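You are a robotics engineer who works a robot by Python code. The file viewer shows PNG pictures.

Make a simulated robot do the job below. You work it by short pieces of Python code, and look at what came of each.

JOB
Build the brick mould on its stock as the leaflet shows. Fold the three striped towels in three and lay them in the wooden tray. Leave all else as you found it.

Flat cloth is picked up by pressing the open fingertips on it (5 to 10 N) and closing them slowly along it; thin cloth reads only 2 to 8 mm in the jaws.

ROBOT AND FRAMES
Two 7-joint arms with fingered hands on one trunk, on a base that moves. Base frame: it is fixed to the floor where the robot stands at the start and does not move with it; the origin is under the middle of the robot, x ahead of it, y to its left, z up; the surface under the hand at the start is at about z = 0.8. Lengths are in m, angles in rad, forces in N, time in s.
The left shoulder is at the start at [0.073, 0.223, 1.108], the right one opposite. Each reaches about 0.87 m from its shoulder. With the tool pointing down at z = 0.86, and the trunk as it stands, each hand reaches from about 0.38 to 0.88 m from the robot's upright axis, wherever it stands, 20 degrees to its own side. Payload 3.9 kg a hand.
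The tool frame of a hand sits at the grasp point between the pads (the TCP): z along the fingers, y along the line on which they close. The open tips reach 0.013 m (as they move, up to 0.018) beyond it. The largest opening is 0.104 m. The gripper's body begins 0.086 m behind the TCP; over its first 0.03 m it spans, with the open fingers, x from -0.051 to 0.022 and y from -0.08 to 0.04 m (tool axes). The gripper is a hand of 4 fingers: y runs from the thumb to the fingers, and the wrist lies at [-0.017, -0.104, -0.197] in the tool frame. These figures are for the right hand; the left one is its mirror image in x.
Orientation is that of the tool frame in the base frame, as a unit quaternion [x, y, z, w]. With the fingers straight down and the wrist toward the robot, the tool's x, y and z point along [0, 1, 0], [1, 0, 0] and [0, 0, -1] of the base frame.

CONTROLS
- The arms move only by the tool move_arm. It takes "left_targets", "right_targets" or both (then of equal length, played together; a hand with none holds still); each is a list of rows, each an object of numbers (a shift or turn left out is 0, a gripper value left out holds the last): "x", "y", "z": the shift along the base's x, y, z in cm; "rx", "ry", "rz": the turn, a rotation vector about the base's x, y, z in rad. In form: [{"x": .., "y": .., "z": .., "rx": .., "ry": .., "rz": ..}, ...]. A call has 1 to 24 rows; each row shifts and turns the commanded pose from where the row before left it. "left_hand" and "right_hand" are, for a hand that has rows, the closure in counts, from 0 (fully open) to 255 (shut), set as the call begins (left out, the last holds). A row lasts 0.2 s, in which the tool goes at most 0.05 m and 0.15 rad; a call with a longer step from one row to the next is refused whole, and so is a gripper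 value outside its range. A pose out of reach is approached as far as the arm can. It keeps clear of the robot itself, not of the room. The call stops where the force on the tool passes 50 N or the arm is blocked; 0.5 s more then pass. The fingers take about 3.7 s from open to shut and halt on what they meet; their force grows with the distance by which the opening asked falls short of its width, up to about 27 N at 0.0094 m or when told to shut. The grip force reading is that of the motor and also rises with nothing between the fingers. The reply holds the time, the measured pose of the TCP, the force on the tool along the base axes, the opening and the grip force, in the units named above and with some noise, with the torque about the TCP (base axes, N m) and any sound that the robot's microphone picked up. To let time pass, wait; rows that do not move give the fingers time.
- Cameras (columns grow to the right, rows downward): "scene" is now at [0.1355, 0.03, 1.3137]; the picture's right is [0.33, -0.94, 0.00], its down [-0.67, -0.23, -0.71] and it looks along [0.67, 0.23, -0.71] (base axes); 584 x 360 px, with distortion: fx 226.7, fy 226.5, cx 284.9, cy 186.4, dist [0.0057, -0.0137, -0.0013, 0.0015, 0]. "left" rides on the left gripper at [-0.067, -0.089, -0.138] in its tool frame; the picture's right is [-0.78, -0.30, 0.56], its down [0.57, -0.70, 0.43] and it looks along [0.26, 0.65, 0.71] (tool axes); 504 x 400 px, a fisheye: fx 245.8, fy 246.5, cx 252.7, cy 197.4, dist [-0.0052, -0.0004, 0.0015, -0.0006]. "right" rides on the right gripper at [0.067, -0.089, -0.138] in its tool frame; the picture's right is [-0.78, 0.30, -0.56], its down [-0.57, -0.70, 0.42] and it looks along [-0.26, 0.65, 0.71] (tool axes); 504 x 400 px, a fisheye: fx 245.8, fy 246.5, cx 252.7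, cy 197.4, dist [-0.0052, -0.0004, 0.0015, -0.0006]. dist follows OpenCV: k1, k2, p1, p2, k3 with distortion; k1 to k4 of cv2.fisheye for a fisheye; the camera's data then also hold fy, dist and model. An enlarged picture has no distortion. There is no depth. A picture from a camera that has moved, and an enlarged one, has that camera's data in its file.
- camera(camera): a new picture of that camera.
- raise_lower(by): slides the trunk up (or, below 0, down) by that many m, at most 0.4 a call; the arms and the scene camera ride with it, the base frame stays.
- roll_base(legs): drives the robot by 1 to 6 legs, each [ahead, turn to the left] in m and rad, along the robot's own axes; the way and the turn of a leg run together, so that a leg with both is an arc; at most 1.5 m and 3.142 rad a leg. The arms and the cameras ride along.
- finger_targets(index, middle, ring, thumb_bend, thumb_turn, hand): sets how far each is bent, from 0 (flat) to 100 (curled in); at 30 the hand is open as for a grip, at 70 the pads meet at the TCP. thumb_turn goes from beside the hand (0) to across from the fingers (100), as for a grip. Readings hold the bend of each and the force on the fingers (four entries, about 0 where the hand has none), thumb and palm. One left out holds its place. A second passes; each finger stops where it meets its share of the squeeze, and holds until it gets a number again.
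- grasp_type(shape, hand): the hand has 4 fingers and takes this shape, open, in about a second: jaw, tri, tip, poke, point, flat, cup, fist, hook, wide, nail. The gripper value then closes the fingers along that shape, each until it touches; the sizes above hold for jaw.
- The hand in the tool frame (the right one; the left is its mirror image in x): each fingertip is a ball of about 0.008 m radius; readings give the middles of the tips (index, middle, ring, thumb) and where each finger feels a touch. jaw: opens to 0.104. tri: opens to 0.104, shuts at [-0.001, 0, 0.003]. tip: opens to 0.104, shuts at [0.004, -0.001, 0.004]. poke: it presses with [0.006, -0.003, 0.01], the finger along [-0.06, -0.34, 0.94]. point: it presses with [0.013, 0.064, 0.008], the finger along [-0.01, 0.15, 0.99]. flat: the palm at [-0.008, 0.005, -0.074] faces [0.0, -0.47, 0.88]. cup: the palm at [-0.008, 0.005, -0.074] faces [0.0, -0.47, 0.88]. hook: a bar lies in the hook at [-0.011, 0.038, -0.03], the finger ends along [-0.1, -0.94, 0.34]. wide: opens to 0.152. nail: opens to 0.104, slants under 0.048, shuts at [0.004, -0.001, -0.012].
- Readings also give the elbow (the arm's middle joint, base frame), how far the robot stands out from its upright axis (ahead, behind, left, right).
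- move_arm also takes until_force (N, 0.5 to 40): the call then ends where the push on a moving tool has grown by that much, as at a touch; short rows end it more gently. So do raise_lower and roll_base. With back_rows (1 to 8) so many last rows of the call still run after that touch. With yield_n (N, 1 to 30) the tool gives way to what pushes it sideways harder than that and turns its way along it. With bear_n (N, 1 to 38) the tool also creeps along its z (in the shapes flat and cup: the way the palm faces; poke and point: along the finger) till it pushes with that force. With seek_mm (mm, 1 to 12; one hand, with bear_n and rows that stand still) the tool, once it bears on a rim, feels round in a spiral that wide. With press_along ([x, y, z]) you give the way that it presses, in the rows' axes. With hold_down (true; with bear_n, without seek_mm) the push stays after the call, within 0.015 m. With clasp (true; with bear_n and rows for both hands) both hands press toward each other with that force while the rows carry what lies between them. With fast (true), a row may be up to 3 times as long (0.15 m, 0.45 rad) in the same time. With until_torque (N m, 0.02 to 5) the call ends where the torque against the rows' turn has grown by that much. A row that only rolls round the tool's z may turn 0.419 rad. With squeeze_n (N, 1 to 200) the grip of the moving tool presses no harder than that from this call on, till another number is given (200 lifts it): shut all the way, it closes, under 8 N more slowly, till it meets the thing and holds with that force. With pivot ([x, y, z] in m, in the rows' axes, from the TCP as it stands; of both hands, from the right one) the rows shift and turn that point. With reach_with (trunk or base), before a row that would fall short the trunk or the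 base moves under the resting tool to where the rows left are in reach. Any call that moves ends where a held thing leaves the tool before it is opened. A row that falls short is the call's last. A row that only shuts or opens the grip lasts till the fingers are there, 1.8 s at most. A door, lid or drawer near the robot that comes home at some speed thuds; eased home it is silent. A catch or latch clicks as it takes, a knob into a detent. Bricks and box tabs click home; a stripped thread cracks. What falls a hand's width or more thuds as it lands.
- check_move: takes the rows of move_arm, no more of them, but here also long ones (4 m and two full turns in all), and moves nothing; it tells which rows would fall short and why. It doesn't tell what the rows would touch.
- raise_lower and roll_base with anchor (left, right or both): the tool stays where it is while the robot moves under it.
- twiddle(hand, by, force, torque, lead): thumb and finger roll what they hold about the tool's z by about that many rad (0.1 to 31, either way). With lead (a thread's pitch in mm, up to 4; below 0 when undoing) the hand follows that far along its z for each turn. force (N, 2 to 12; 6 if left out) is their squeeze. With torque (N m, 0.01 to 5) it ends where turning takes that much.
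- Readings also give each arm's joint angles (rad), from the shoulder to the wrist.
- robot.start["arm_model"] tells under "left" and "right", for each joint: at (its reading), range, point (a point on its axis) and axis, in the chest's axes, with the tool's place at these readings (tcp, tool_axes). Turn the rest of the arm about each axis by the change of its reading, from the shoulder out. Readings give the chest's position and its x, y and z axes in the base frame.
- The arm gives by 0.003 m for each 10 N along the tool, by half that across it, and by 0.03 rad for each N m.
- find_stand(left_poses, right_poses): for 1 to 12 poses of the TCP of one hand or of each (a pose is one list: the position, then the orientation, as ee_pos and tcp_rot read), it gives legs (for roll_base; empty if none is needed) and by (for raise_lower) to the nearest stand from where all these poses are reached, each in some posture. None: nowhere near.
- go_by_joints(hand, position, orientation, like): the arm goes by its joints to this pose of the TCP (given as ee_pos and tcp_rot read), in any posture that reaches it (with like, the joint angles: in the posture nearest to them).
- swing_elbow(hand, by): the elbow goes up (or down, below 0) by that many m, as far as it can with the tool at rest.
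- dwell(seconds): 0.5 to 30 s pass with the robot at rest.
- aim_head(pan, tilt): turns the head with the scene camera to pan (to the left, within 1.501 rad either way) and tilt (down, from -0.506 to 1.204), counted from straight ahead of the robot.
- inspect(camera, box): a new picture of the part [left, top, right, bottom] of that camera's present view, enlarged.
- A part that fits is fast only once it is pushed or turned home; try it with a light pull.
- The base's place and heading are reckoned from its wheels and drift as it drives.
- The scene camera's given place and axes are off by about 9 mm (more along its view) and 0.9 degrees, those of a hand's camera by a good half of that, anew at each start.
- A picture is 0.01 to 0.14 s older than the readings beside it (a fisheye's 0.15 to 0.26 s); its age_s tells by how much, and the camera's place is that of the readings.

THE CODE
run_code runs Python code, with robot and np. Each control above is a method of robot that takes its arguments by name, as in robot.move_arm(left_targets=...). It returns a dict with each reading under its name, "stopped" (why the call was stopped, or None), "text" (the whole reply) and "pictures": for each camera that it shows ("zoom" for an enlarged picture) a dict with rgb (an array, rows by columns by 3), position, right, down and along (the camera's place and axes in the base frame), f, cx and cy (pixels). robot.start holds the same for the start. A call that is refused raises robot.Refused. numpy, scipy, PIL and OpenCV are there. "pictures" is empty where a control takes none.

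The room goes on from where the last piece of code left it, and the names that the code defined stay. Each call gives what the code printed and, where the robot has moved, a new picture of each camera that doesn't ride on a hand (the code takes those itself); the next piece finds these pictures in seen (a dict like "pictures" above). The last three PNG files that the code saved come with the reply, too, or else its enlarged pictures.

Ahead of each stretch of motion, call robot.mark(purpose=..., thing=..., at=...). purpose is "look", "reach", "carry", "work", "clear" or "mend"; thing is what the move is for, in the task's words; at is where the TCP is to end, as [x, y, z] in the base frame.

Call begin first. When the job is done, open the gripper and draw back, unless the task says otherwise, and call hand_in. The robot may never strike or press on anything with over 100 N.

Request:
begin()

```text
The code runs in /workdir/runs/start0.
t: 0.0
left_ee_pos: [0.4709, 0.3782, 1.0288]
left_tcp_rot: [0.709, 0.705, -0.005, -0.001]
left_force: [0.0, 0.0, 0.0]
left_moment: [0.0, 0.0, 0.0]
left_opening: 0.1036
left_grasp_force: 0.1
left_shape: jaw
left_bend: [30.0, 30.0, 30.0, 30.0, 98.0]
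left_finger forces: [0.0, 0.1, 0.0, 0.0, 0.1, 0.0]
left_fingertips: [[-0.0114, 0.0589, 0.0022], [0.0108, 0.061, 0.0045], [0.0356, 0.0598, -0.0004], [-0.0004, -0.0606, 0.0019]]
left_joint angles: [0.157, 1.033, 0.407, 2.307, 1.108, -1.785, 0.485]
left_elbow: [0.132, 0.4758, 0.9771]
right_ee_pos: [0.5029, -0.0508, 1.0374]
right_tcp_rot: [0.705, 0.709, 0.004, 0.001]
right_force: [0.0, 0.0, 0.0]
right_moment: [0.0, 0.0, 0.0]
right_opening: 0.1036
right_grasp_force: 0.1
right_shape: jaw
right_bend: [30.0, 30.0, 30.0, 30.0, 98.0]
right_finger forces: [0.0, 0.0, 0.0, 0.0, 0.1, 0.0]
right_fingertips: [[0.0117, 0.0588, 0.0034], [-0.0113, 0.0599, 0.0039], [-0.035, 0.0593, 0.0007], [-0.0001, -0.0598, 0.0007]]
right_joint angles: [1.379, 1.026, -0.838, 1.974, -1.977, 1.653, -2.0]
right_elbow: [0.321, -0.393, 1.1521]
trunk travel left (down, up): [-0.56, 0.38]
robot x, y, heading: [-0.0013, -0.0023, -0.001]
stands out: [0.58, 0.24, 0.56, 0.47]
chest position: [0.0002, 0.0002, 1.1077]
chest axes: [[1.0, 0.0, -0.0002], [0.0, 1.0, -0.0001], [0.0002, 0.0001, 1.0]]
head pan, tilt: [0.337, 0.785]
at 0 s; pictures: scene
```

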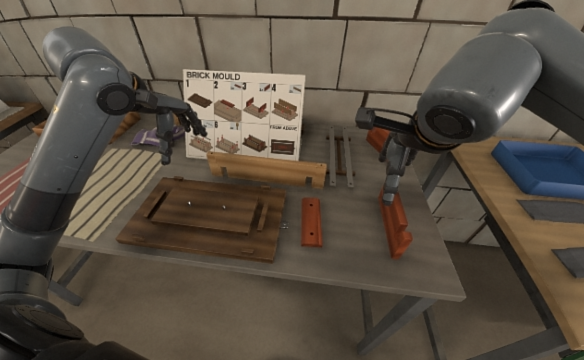

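```python
from PIL import Image
import os
print(robot.start.keys())
def save(p,name,scale=1):
    im=Image.fromarray(p['rgb'].astype(np.uint8))
    if scale!=1: im=im.resize((int(im.width*scale),int(im.height*scale)),Image.LANCZOS)
    im.save(name)
r=robot.inspect(camera='scene',box=[175,62,315,165])
print({k:v for k,v in r['pictures']['zoom'].items() if k!='rgb'}, r['pictures']['zoom']['rgb'].shape)
save(r['pictures']['zoom'],'a.png')
r=robot.inspect(camera='scene',box=[110,140,300,270])
save(r['pictures']['zoom'],'b.png')
r=robot.inspect(camera='scene',box=[270,115,440,270])
save(r['pictures']['zoom'],'c.png')
print(os.getcwd())
print(robot.start['arm_model'])
```

```text
dict_keys(['stopped', 'text', 't', 'left_ee_pos', 'left_tcp_rot', 'left_force', 'left_moment', 'left_opening', 'left_grasp_force', 'left_shape', 'left_bend', 'left_finger forces', 'left_fingertips', 'left_joint angles', 'left_elbow', 'right_ee_pos', 'right_tcp_rot', 'right_force', 'right_moment', 'right_opening', 'right_grasp_force', 'right_shape', 'right_bend', 'right_finger forces', 'right_fingertips', 'right_joint angles', 'right_elbow', 'trunk travel left (down, up)', 'robot x, y, heading', 'stands out', 'chest position', 'chest axes', 'head pan, tilt', 'pictures', 'arm_model'])
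{'position': array([0.1355, 0.03  , 1.3137]), 'right': array([ 0.3304, -0.9438,  0.    ]), 'down': array([-0.6676, -0.2337, -0.7069]), 'along': array([ 0.6672,  0.2335, -0.7073]), 'f': 789.8, 'cx': 431.4, 'cy': 433.6, 'age_s': 0.023} (359, 584, 3)
/workdir/runs/start0
{'left': {'at': [0.15621, 1.03393, 0.40614, 2.30715, 1.10846, -1.78565, 0.48607], 'range': [[-1.15192, 2.96706], [-0.40143, 2.56563], [-2.56563, 2.56563], [0.03491, 2.51327], [-2.86234, 2.86234], [-2.00713, 2.00713], [-3.00197, 3.00197]], 'point': [[0.0698, 0.1534, 0.0001], [0.073, 0.2229, 0.0003], [0.0831, 0.2972, -0.0433], [0.1323, 0.4754, -0.1309], [0.2137, 0.4477, -0.0575], [0.3678, 0.3964, 0.1188], [0.4006, 0.3959, 0.0746]], 'axis': [[0.0, -0.9553, -0.2956], [0.9878, -0.046, 0.1489], [-0.1157, -0.8567, 0.5027], [0.4861, -0.4902, -0.7235], [-0.5641, 0.4563, -0.6881], [-0.3806, -0.8833, -0.2738], [-0.5956, 0.0077, 0.8033]], 'slides': [False, False, False, False, False, False, False], 'tcp': [0.4707, 0.3779, -0.0784], 'tool_axes': [[0.006, 1.0, -0.005], [1.0, -0.0061, -0.0077], [-0.0078, -0.005, -1.0]]}, 'right': {'at': [1.37916, 1.02608, -0.83758, 1.97362, -1.97676, 1.6523, -2.00015], 'range': [[-1.15192, 2.96706], [-0.40143, 2.56563], [-2.56563, 2.56563], [0.03491, 2.51327], [-2.86234, 2.86234], [-2.00713, 2.00713], [-3.00197, 3.00197]], 'point': [[0.0698, -0.1536, 0.0001], [0.09, -0.2182, 0.016], [0.1537, -0.2769, 0.0212], [0.3205, -0.3931, 0.0445], [0.3777, -0.3046, 0.0854], [0.3969, -0.069, 0.1258], [0.4303, -0.0686, 0.0821]], 'axis': [[0.0, -0.9554, 0.2954], [-0.1903, -0.29, -0.9379], [0.7341, -0.6764, 0.0602], [-0.2948, -0.2376, 0.9255], [0.275, 0.9065, 0.3203], [-0.7243, 0.4144, -0.551], [0.6078, 0.0065, -0.7941]], 'slides': [False, False, False, False, False, False, False], 'tcp': [0.5027, -0.0508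, -0.0699], 'tool_axes': [[-0.0055, 1.0, 0.0039], [1.0, 0.0055, 0.0076], [0.0076, 0.0039, -1.0]]}}
at 0 s; pictures: a.png, b.png, c.png
```

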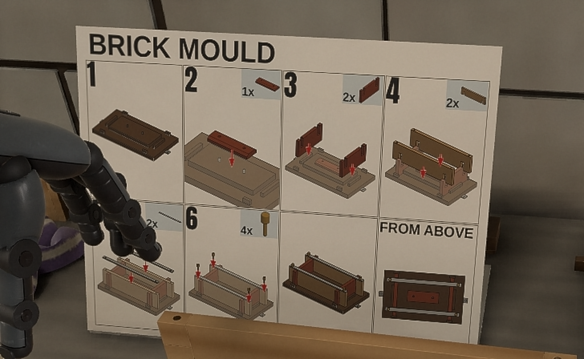

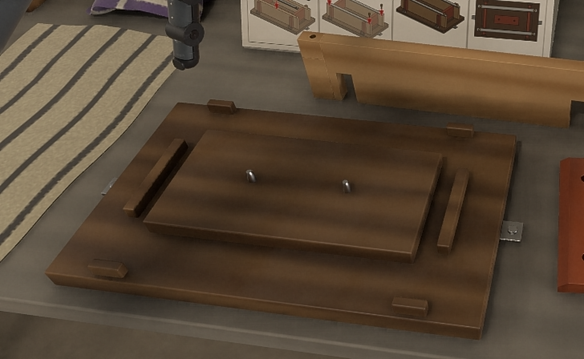

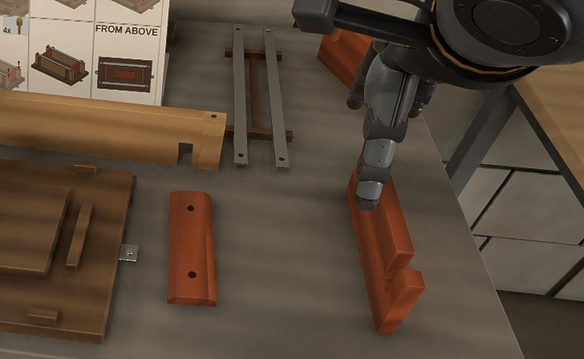

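```python
def zoom(cam,box,name=None,scale=1):
    r=robot.inspect(camera=cam,box=[int(b) for b in box])
    p=r['pictures']['zoom']
    if name: save(p,name,scale)
    return p
zoom('scene',[183,78,245,122],'a.png',2)
zoom('scene',[240,80,305,124],'b.png',2)
zoom('scene',[183,116,305,165],'c.png',2)
```

```text
at 0 s; pictures: a.png, b.png, c.png
```

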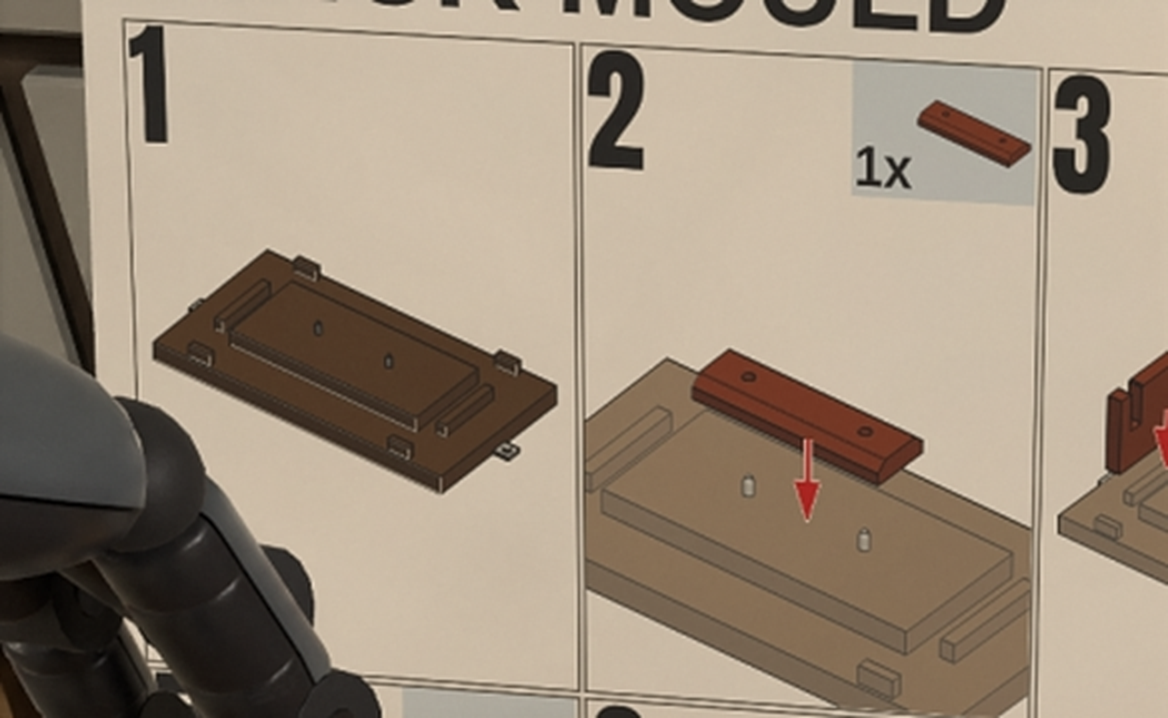

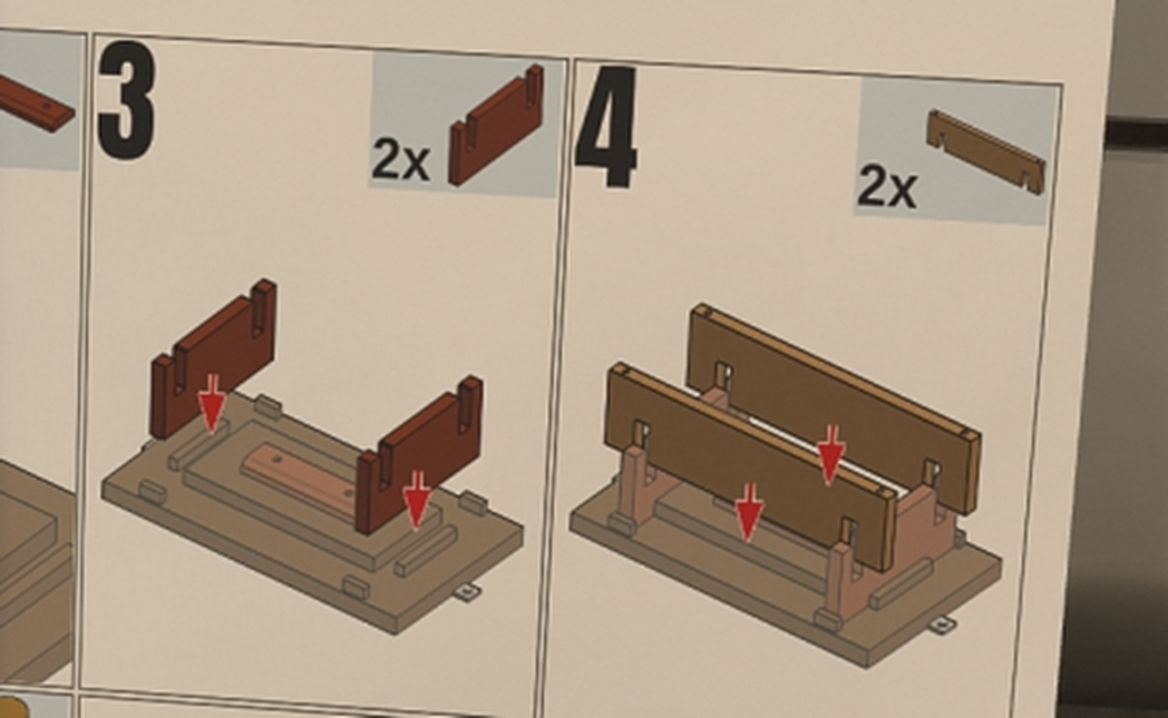

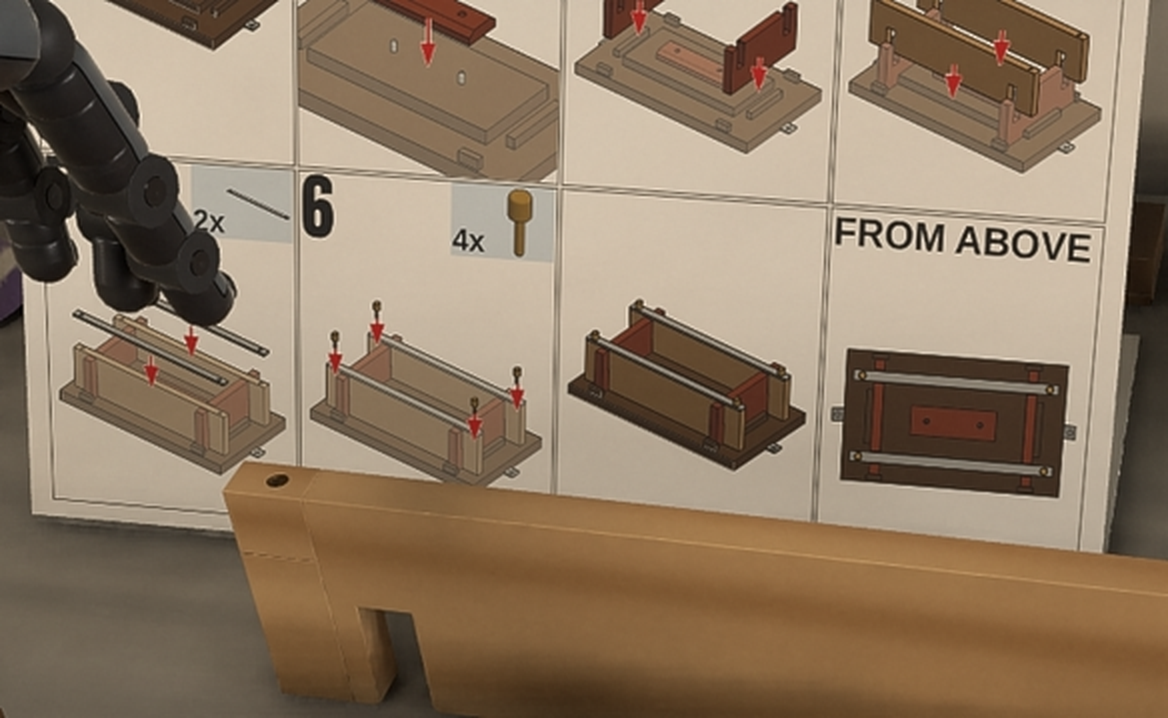

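```python
for c,n in (('left','a.png'),('right','b.png'),('scene','c.png')):
    r=robot.camera(camera=c)
    p=r['pictures'][c]
    print({k:v for k,v in p.items() if k!='rgb'})
    save(p,n,2)
```

```text
{'position': array([0.3823, 0.3126, 1.1681]), 'right': array([-0.3024, -0.7771, -0.552 ]), 'down': array([-0.7022,  0.5732, -0.4222]), 'along': array([ 0.6445,  0.26  , -0.719 ]), 'f': 245.8, 'cx': 252.7, 'cy': 197.4, 'fy': 246.5, 'dist': array([-0.0052, -0.0004,  0.0015, -0.0006]), 'model': 'fisheye', 'age_s': 0.223}
{'position': array([0.4124, 0.0162, 1.1748]), 'right': array([ 0.2977, -0.7762,  0.5558]), 'down': array([-0.6929, -0.5762, -0.4335]), 'along': array([ 0.6567, -0.2562, -0.7094]), 'f': 245.8, 'cx': 252.7, 'cy': 197.4, 'fy': 246.5, 'dist': array([-0.0052, -0.0004,  0.0015, -0.0006]), 'model': 'fisheye', 'age_s': 0.212}
{'position': array([0.1355, 0.03  , 1.3137]), 'right': array([ 0.3304, -0.9438,  0.    ]), 'down': array([-0.6676, -0.2337, -0.7069]), 'along': array([ 0.6672,  0.2335, -0.7073]), 'f': 226.7, 'cx': 284.9, 'cy': 186.4, 'fy': 226.5, 'dist': array([ 0.0057, -0.0137, -0.0013,  0.0015,  0.    ]), 'model': 'radial', 'age_s': 0.023}
at 0 s; pictures: a.png, b.png, c.png
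```

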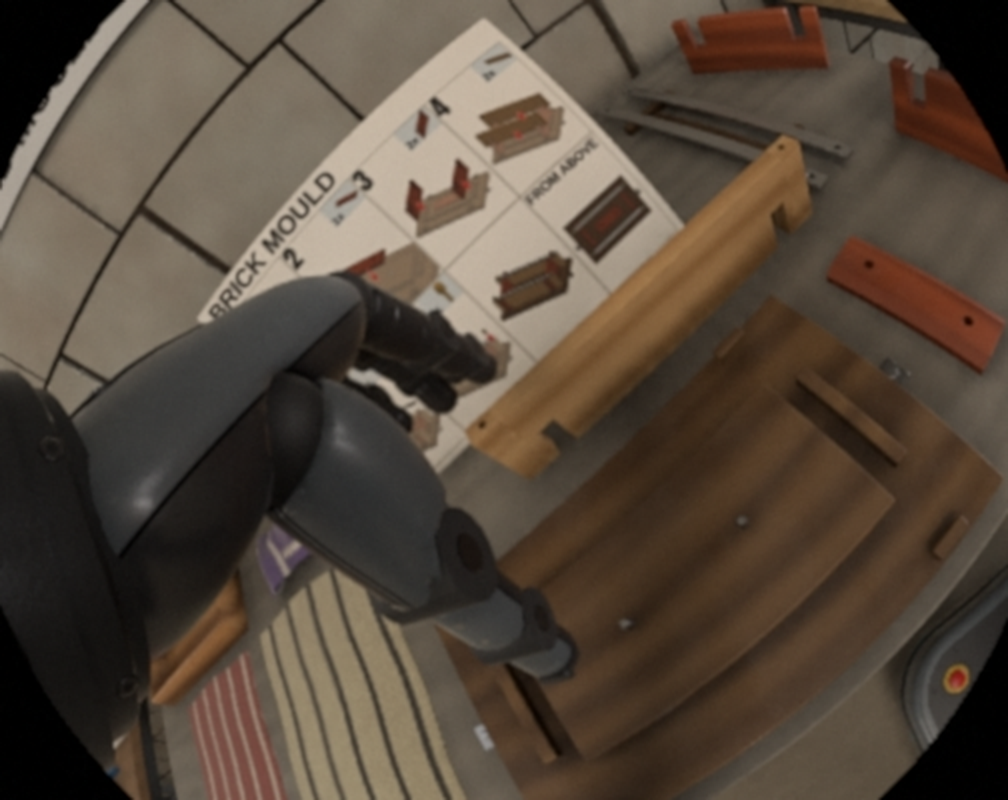

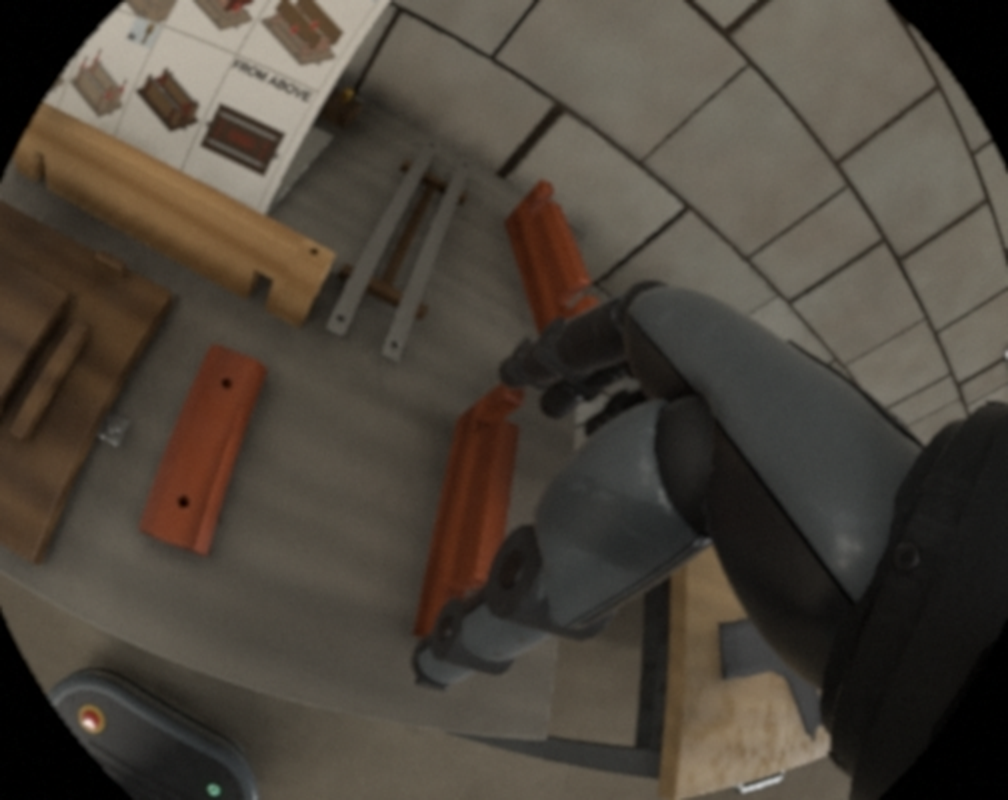

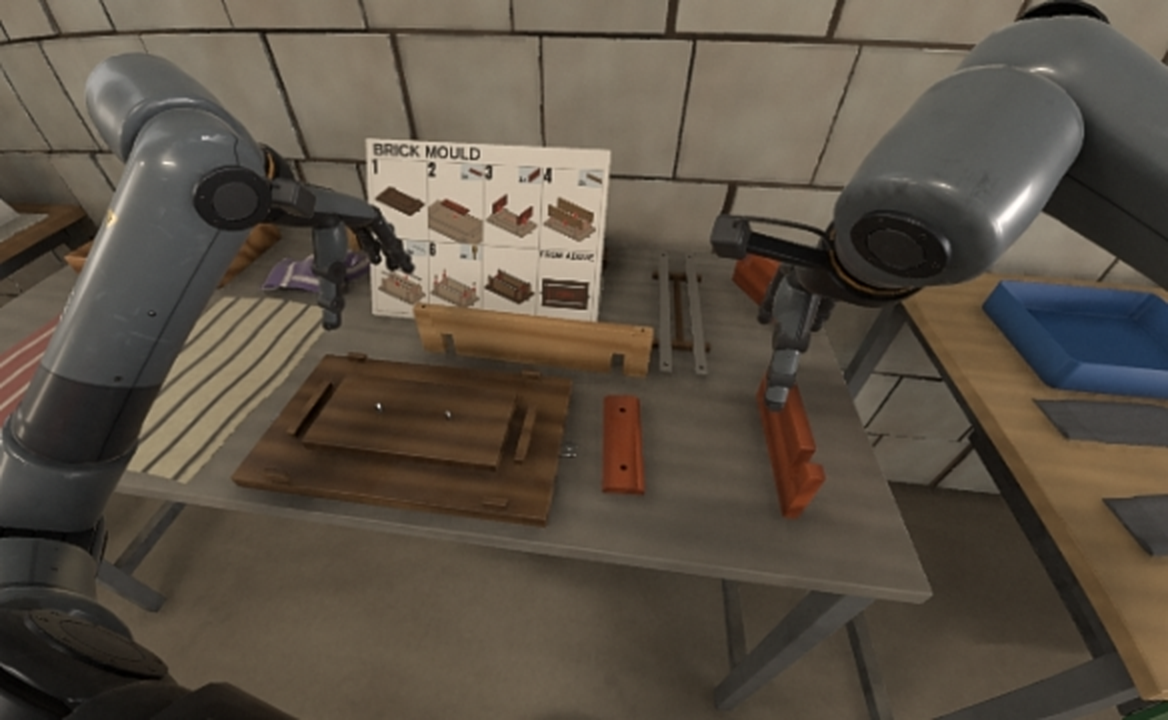

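```python
zoom('right',[140,20,250,110],'a.png',2)
zoom('scene',[90,90,200,170],'b.png',2)
zoom('left',[50,230,200,400],'c.png',2)
```

```text
at 0 s; pictures: a.png, b.png, c.png
```

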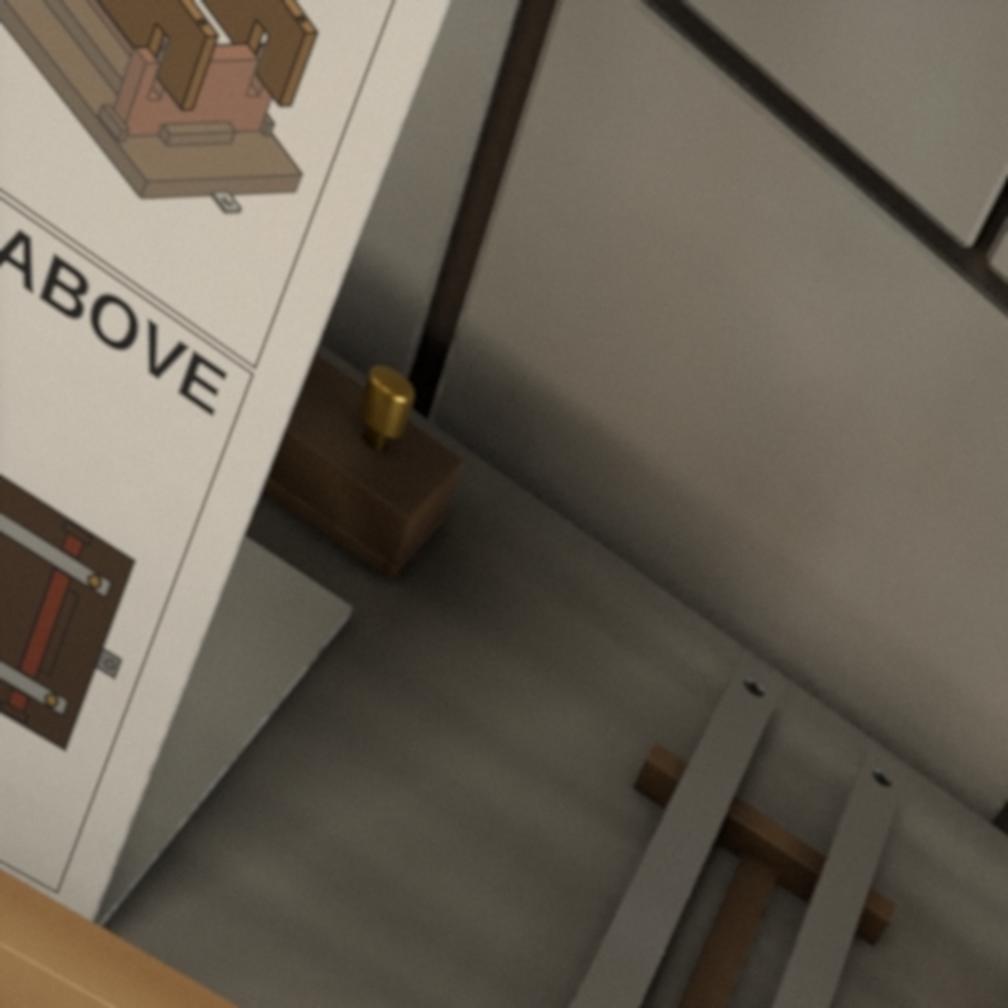

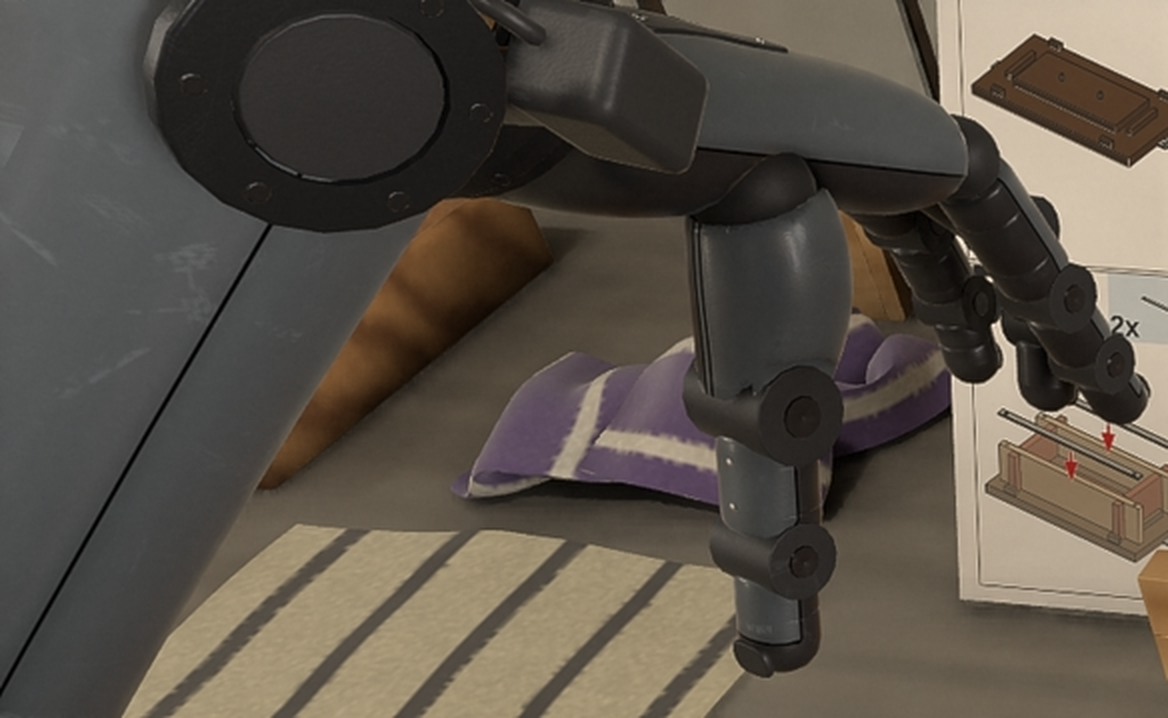

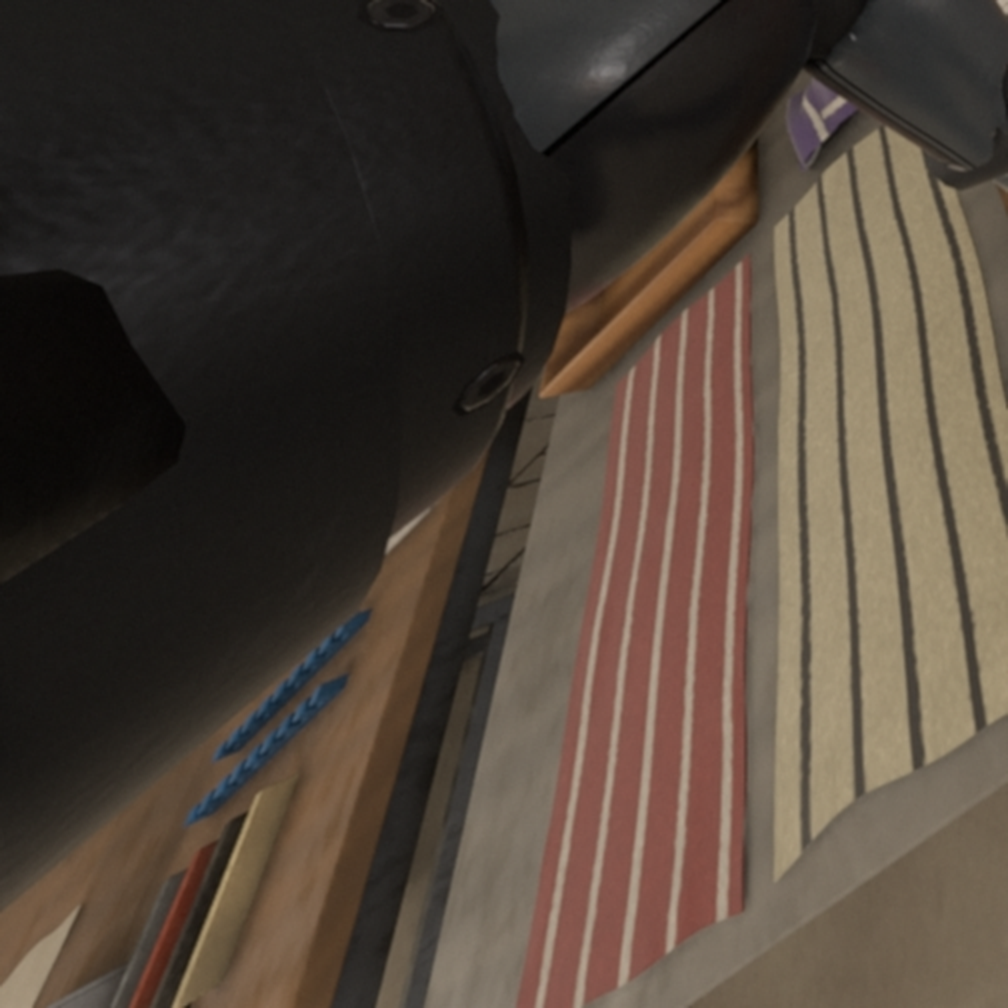

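```python
import cv2
from scipy.spatial.transform import Rotation as Rot
np.set_printoptions(precision=4,suppress=True,linewidth=150)
def ray(p,u,v):
    fx=p['f']; fy=p.get('fy',fx)
    x=(u-p['cx'])/fx; y=(v-p['cy'])/fy
    m=p.get('model')
    if m=='fisheye':
        td=np.hypot(x,y); k=p['dist']; t=td
        for i in range(20):
            t=td/(1+k[0]*t**2+k[1]*t**4+k[2]*t**6+k[3]*t**8)
        s=np.sin(t)/max(td,1e-9)
        d=np.array([x*s,y*s,np.cos(t)])
    elif m=='radial':
        K=np.array([[fx,0,p['cx']],[0,fy,p['cy']],[0,0,1.]])
        q=cv2.undistortPoints(np.array([[[u,v]]],float),K,np.array(p['dist'],float))[0,0]
        d=np.array([q[0],q[1],1.])
    else: d=np.array([x,y,1.])
    w=d[0]*np.array(p['right'])+d[1]*np.array(p['down'])+d[2]*np.array(p['along'])
    return np.array(p['position'],float),w/np.linalg.norm(w)
def onz(p,u,v,z):
    o,d=ray(p,u,v); return o+d*(z-o[2])/d[2]
def proj(p,X):
    X=np.atleast_2d(np.array(X,float))-np.array(p['position'])
    c=np.stack([X@np.array(p['right']),X@np.array(p['down']),X@np.array(p['along'])],1)
    fx=p['f']; fy=p.get('fy',fx); m=p.get('model')
    if m=='fisheye':
        r=np.hypot(c[:,0],c[:,1]); t=np.arctan2(r,c[:,2]); k=p['dist']
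        td=t*(1+k[0]*t**2+k[1]*t**4+k[2]*t**6+k[3]*t**8)
        x=c[:,0]/np.maximum(r,1e-9)*td; y=c[:,1]/np.maximum(r,1e-9)*td
    else:
        x=c[:,0]/c[:,2]; y=c[:,1]/c[:,2]
        if m=='radial':
            k1,k2,p1,p2,k3=p['dist']; r2=x*x+y*y; g=1+k1*r2+k2*r2**2+k3*r2**3
            x,y=x*g+2*p1*x*y+p2*(r2+2*x*x), y*g+p1*(r2+2*y*y)+2*p2*x*y
    return np.stack([fx*x+p['cx'],fy*y+p['cy']],1)
def tri(rays):
    A=np.zeros((3,3));b=np.zeros(3)
    for o,d in rays:
        M=np.eye(3)-np.outer(d,d);A+=M;b+=M@o
    X=np.linalg.solve(A,b)
    return X,[float(np.linalg.norm(np.cross(X-o,d))) for o,d in rays]
def cam(c,name=None,scale=2):
    p=robot.camera(camera=c)['pictures'][c]
    if name: save(p,name,scale)
    return p
P0={c:cam(c) for c in ('scene','left','right')}
# keep sharp enlarged tiles of the start views for later measuring
Z0={}
for nm,(c,box) in dict(s_stock=('scene',[110,160,300,277]),s_stockL=('scene',[110,165,210,250]),s_stockR=('scene',[205,175,305,270]),s_kick=('scene',[275,190,365,255]),s_side=('scene',[200,135,335,200]),s_bars=('scene',[305,120,400,195]),s_end=('scene',[350,180,440,265]),
   r_kick=('right',[40,160,160,285]),r_bars=('right',[150,60,260,190]),r_end1=('right',[190,180,300,330]),r_end2=('right',[230,80,320,180]),r_side=('right',[0,40,180,180]),r_stock=('right',[0,90,110,290]),
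   l_stock=('left',[280,220,400,340]),l_stock2=('left',[370,140,504,300]),l_side=('left',[225,160,325,250]),l_side2=('left',[340,50,440,140]),l_kick=('left',[405,100,504,200]),l_end2=('left',[325,0,425,70]),l_stock3=('left',[210,270,340,400])).items():
    Z0[nm]=zoom(c,box)
robot.mark(purpose='look',thing='towels and wooden tray',at=[0.47,0.378,1.03])
r=robot.aim_head(pan=1.05,tilt=0.6)
print(r['text'])
P1=cam('scene','a.png')
```

```text
t: 1.5
left_ee_pos: [0.4709, 0.3782, 1.0288]
left_tcp_rot: [0.709, 0.705, -0.005, -0.001]
left_force: [0.0, 0.1, 0.1]
left_moment: [-0.01, 0.02, -0.01]
left_opening: 0.1036
left_grasp_force: 0.1
left_shape: jaw
left_bend: [30.0, 30.0, 30.0, 30.0, 98.0]
left_finger forces: [0.0, 0.0, 0.1, 0.1, 0.0, 0.1]
left_fingertips: [[-0.0114, 0.0589, 0.0022], [0.0108, 0.061, 0.0045], [0.0356, 0.0598, -0.0004], [-0.0004, -0.0606, 0.0019]]
left_joint angles: [0.157, 1.033, 0.407, 2.307, 1.108, -1.785, 0.485]
left_elbow: [0.132, 0.4758, 0.9771]
right_ee_pos: [0.5029, -0.0508, 1.0374]
right_tcp_rot: [0.705, 0.709, 0.004, 0.001]
right_force: [-0.2, -0.1, 0.0]
right_moment: [0.01, -0.02, 0.0]
right_opening: 0.1036
right_grasp_force: 0.0
right_shape: jaw
right_bend: [30.0, 30.0, 30.0, 30.0, 98.0]
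right_finger forces: [0.0, 0.0, 0.0, 0.0, 0.1, 0.0]
right_fingertips: [[0.0117, 0.0588, 0.0034], [-0.0113, 0.0599, 0.0039], [-0.035, 0.0593, 0.0007], [-0.0001, -0.0598, 0.0007]]
right_joint angles: [1.379, 1.026, -0.838, 1.974, -1.977, 1.653, -2.0]
right_elbow: [0.321, -0.393, 1.1521]
trunk travel left (down, up): [-0.56, 0.38]
robot x, y, heading: [-0.0013, -0.0023, -0.001]
stands out: [0.58, 0.24, 0.56, 0.47]
chest position: [0.0002, 0.0002, 1.1077]
chest axes: [[1.0, 0.0, -0.0001], [0.0, 1.0, -0.0001], [0.0001, 0.0001, 1.0]]
head pan, tilt: [1.049, 0.6]
at 1 s; pictures: scene, a.png
```

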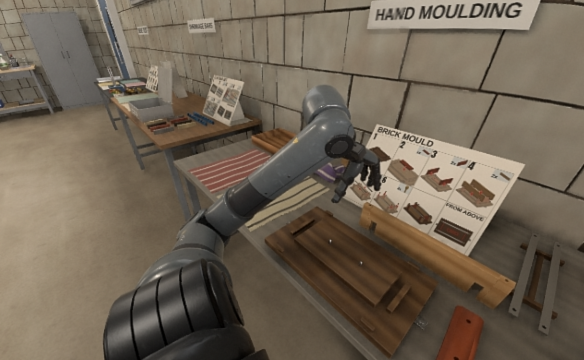

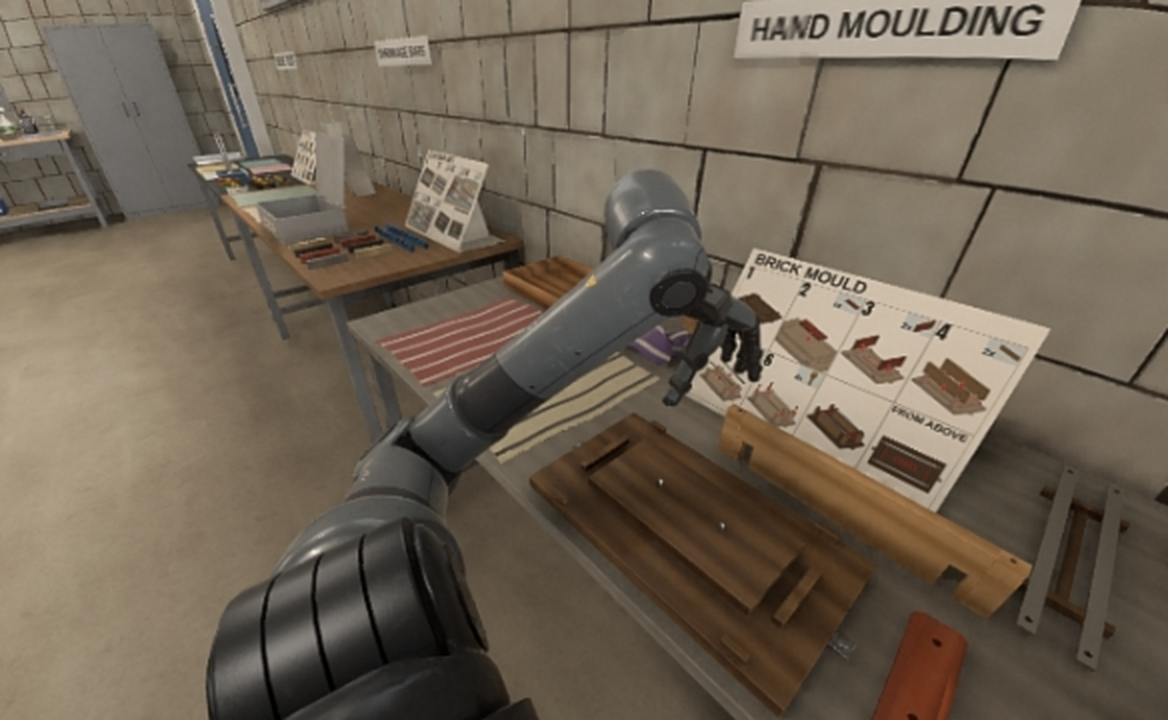

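```python
zoom('scene',[170,115,350,235],'a.png',2)
zoom('scene',[300,140,380,200],'b.png',2)
p=P0['scene']
for nm,(u,v,z) in dict(tableFR=(465,297,.8),tableFL=(60,240,.8),tableBR=(410,160,.8),stockFL=(117,241,.8),stockFR=(273,263,.8),stockBR=(286,190,.815),stockBL=(163,178,.815),kick1=(311,205,.81),kick2=(312,233,.81),end1a=(396,257,.8),end1b=(379,202,.8),sideL=(212,175,.8),sideR=(323,188,.8),leafL=(187,157,.8),leafR=(299,163,.8),barA=(333,185,.82),barA2=(332,128,.82),barB=(350,185,.82),barB2=(345,128,.82),towY=(92,242,.8),towY2=(108,149,.8),towY3=(160,153,.8)).items():
    print(nm,onz(p,u,v,z))
p=P1
for nm,(u,v,z) in dict(tableFL=(174,161,.8),red1=(189,170,.8),red2=(256,150,.8),tray=(252,137,.83),tray2=(280,128,.83)).items():
    print(nm,onz(p,u,v,z))
```

```text
tableFR [ 0.4288 -0.2784  0.8   ]
tableFL [0.237  0.6898 0.8   ]
tableBR [ 0.8964 -0.1824  0.8   ]
stockFL [0.2868 0.5441 0.8   ]
stockFR [0.3655 0.1408 0.8   ]
stockBR [0.5923 0.1863 0.815 ]
stockBL [0.5115 0.5793 0.815 ]
kick1 [0.5635 0.0996 0.81  ]
kick2 [0.4717 0.0729 0.81  ]
end1a [ 0.4791 -0.1366  0.8   ]
end1b [ 0.6505 -0.0879  0.8   ]
sideL [0.59   0.4498 0.8   ]
sideR [0.6533 0.0829 0.8   ]
leafL [0.6452 0.5905 0.8   ]
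leafR [0.7483 0.1911 0.8   ]
barA [0.6561 0.0545 0.82  ]
barA2 [0.9881 0.1221 0.82  ]
barB [0.6734 0.005  0.82  ]
barB2 [1.0056 0.0714 0.82  ]
towY [0.2622 0.6035 0.8   ]
towY2 [0.5861 0.9104 0.8   ]
towY3 [0.632  0.7017 0.8   ]
tableFL [0.1195 1.2273 0.8   ]
red1 [0.167  1.0981 0.8   ]
red2 [0.5247 1.1408 0.8   ]
tray [0.551  1.2516 0.83  ]
tray2 [0.7612 1.2998 0.83  ]
at 1 s; pictures: a.png, b.png
```

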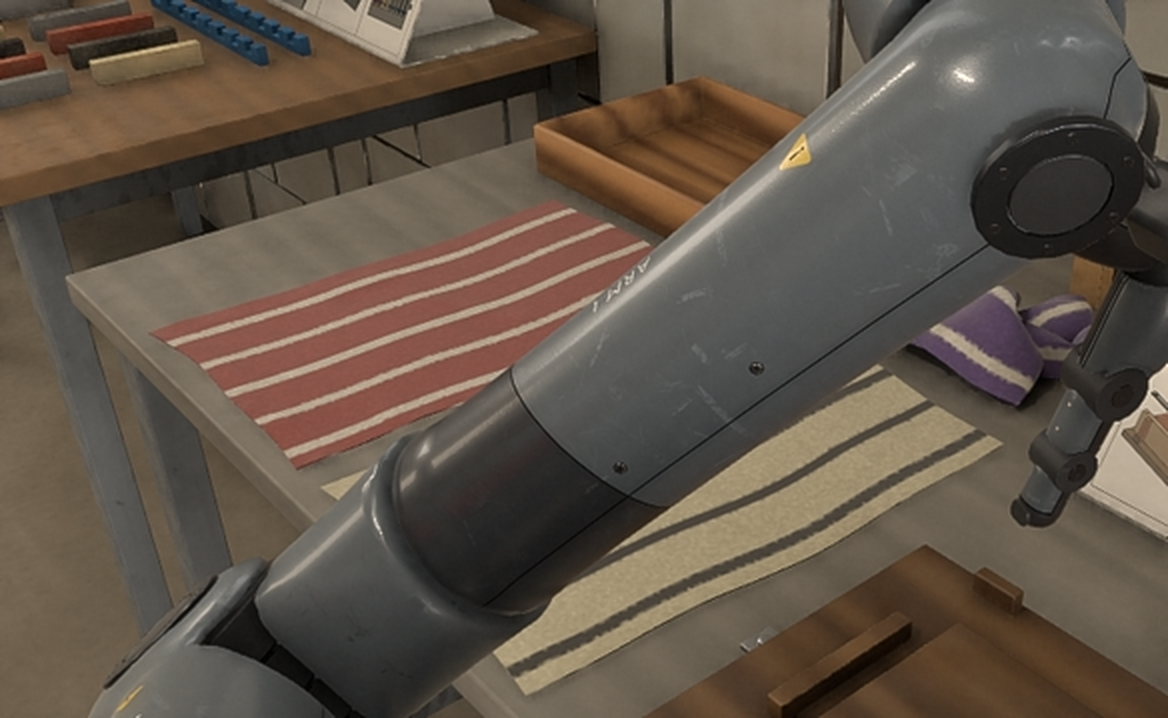

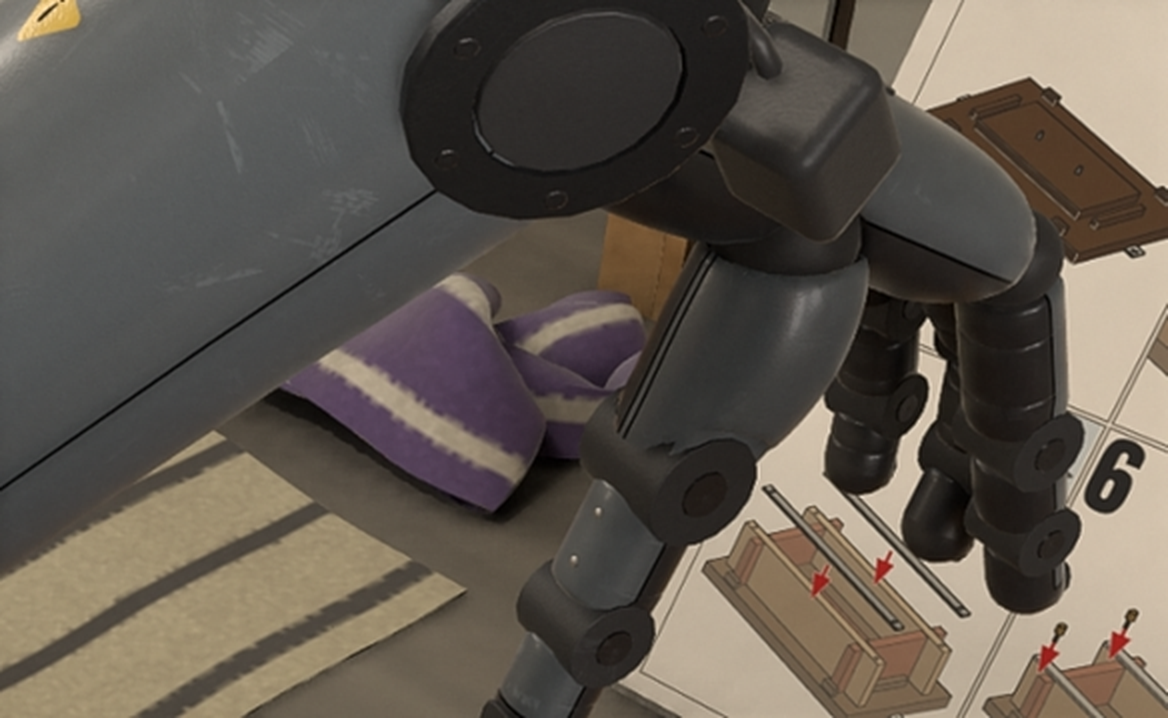

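```python
save(Z0['s_kick'],'a.png',2); save(Z0['r_kick'],'b.png',2); save(Z0['l_kick'],'c.png',2)
for k in ('s_kick','r_kick','l_kick'): print(Z0[k]['rgb'].shape,{a:b for a,b in Z0[k].items() if a!='rgb'})
```

```text
(359, 584, 3) {'position': array([0.1355, 0.03  , 1.3137]), 'right': array([ 0.3304, -0.9438,  0.    ]), 'down': array([-0.6676, -0.2337, -0.7069]), 'along': array([ 0.6672,  0.2335, -0.7073]), 'f': 1251.3, 'cx': 98.7, 'cy': -20.0, 'age_s': 0.023}
(504, 504, 3) {'position': array([0.4124, 0.0162, 1.1748]), 'right': array([ 0.2977, -0.7762,  0.5558]), 'down': array([-0.6929, -0.5762, -0.4335]), 'along': array([ 0.6567, -0.2562, -0.7094]), 'f': 581.4, 'cx': 735.3, 'cy': 161.7, 'age_s': 0.212}
(504, 504, 3) {'position': array([0.3823, 0.3126, 1.1681]), 'right': array([-0.3024, -0.7771, -0.552 ]), 'down': array([-0.7022,  0.5732, -0.4222]), 'along': array([ 0.6445,  0.26  , -0.719 ]), 'f': 447.1, 'cx': -319.8, 'cy': 407.3, 'age_s': 0.223}
at 1 s; pictures: a.png, b.png, c.png
```

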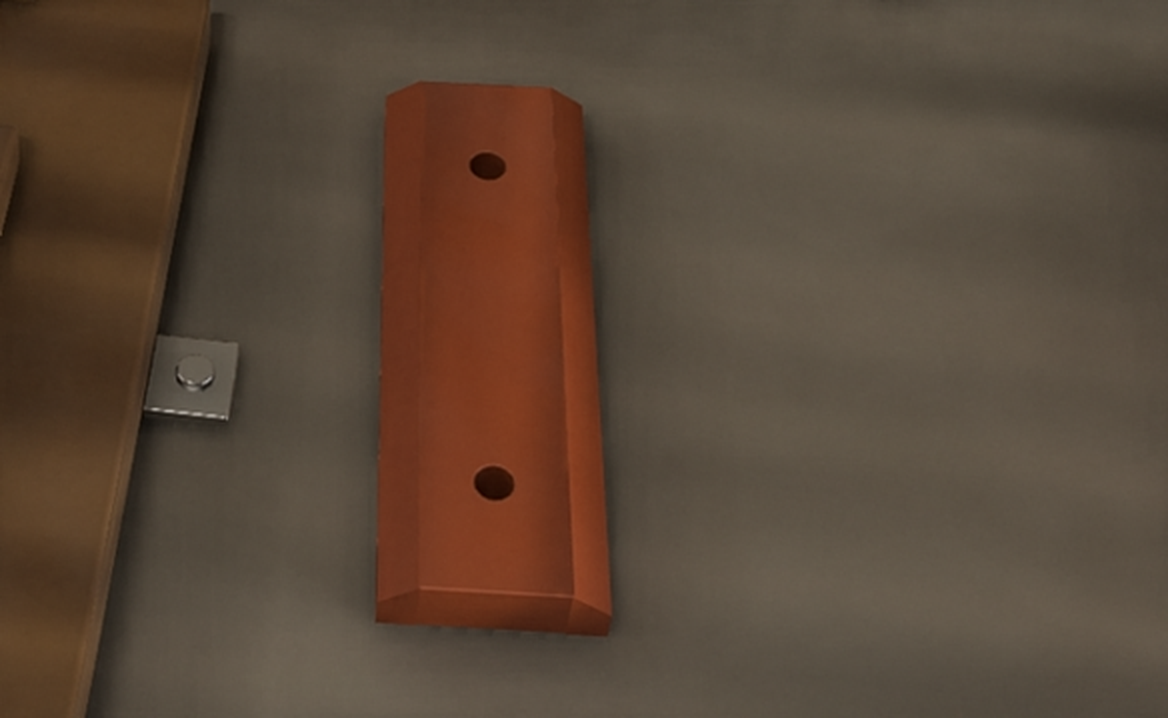

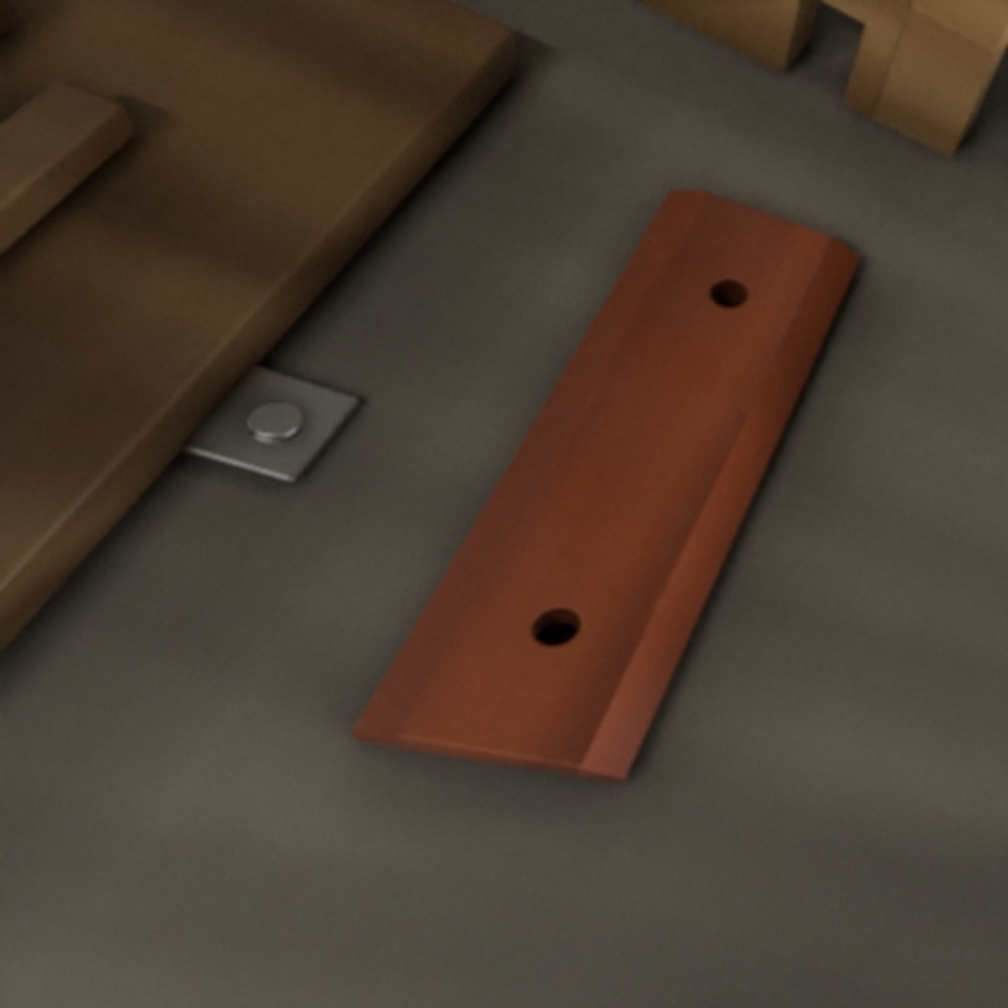

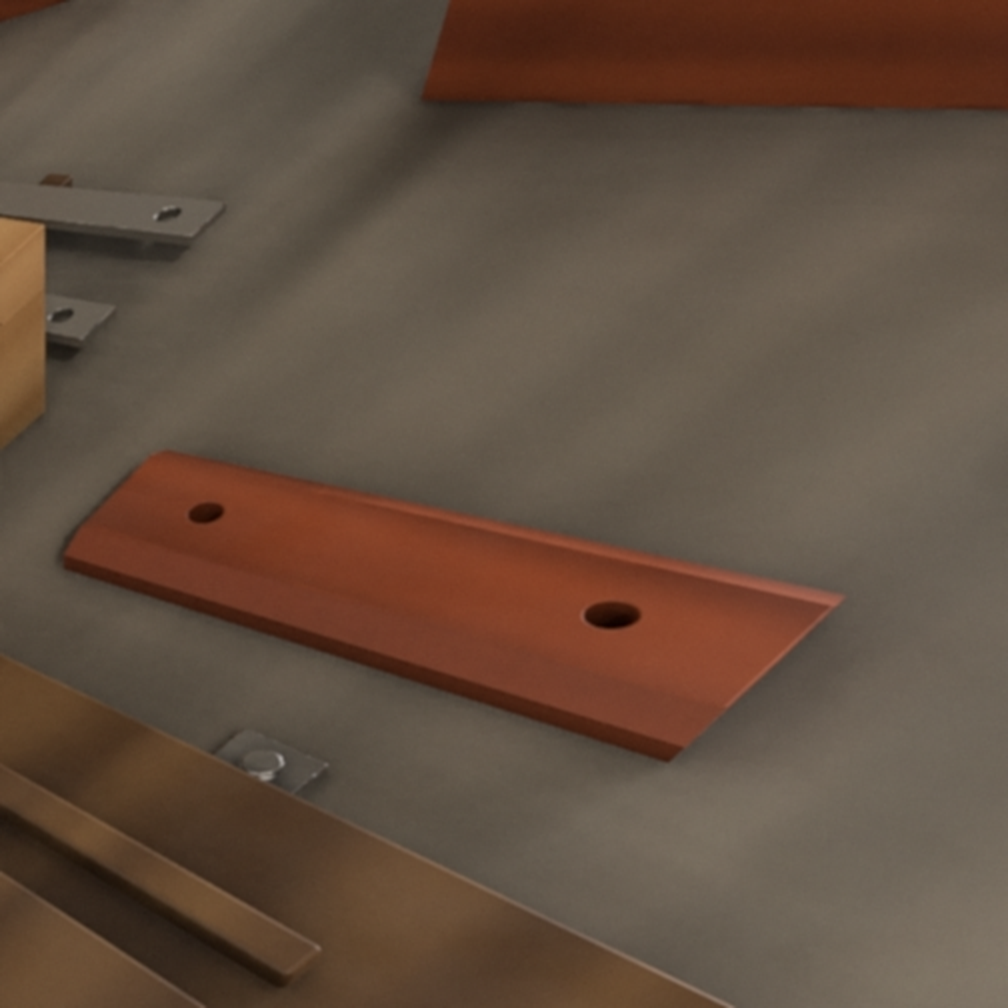

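```python
save(Z0['s_stock'],'a.png',2); save(Z0['l_stock'],'b.png',2); save(Z0['l_stock2'],'c.png',2)
```

```text
at 1 s; pictures: a.png, b.png, c.png
```

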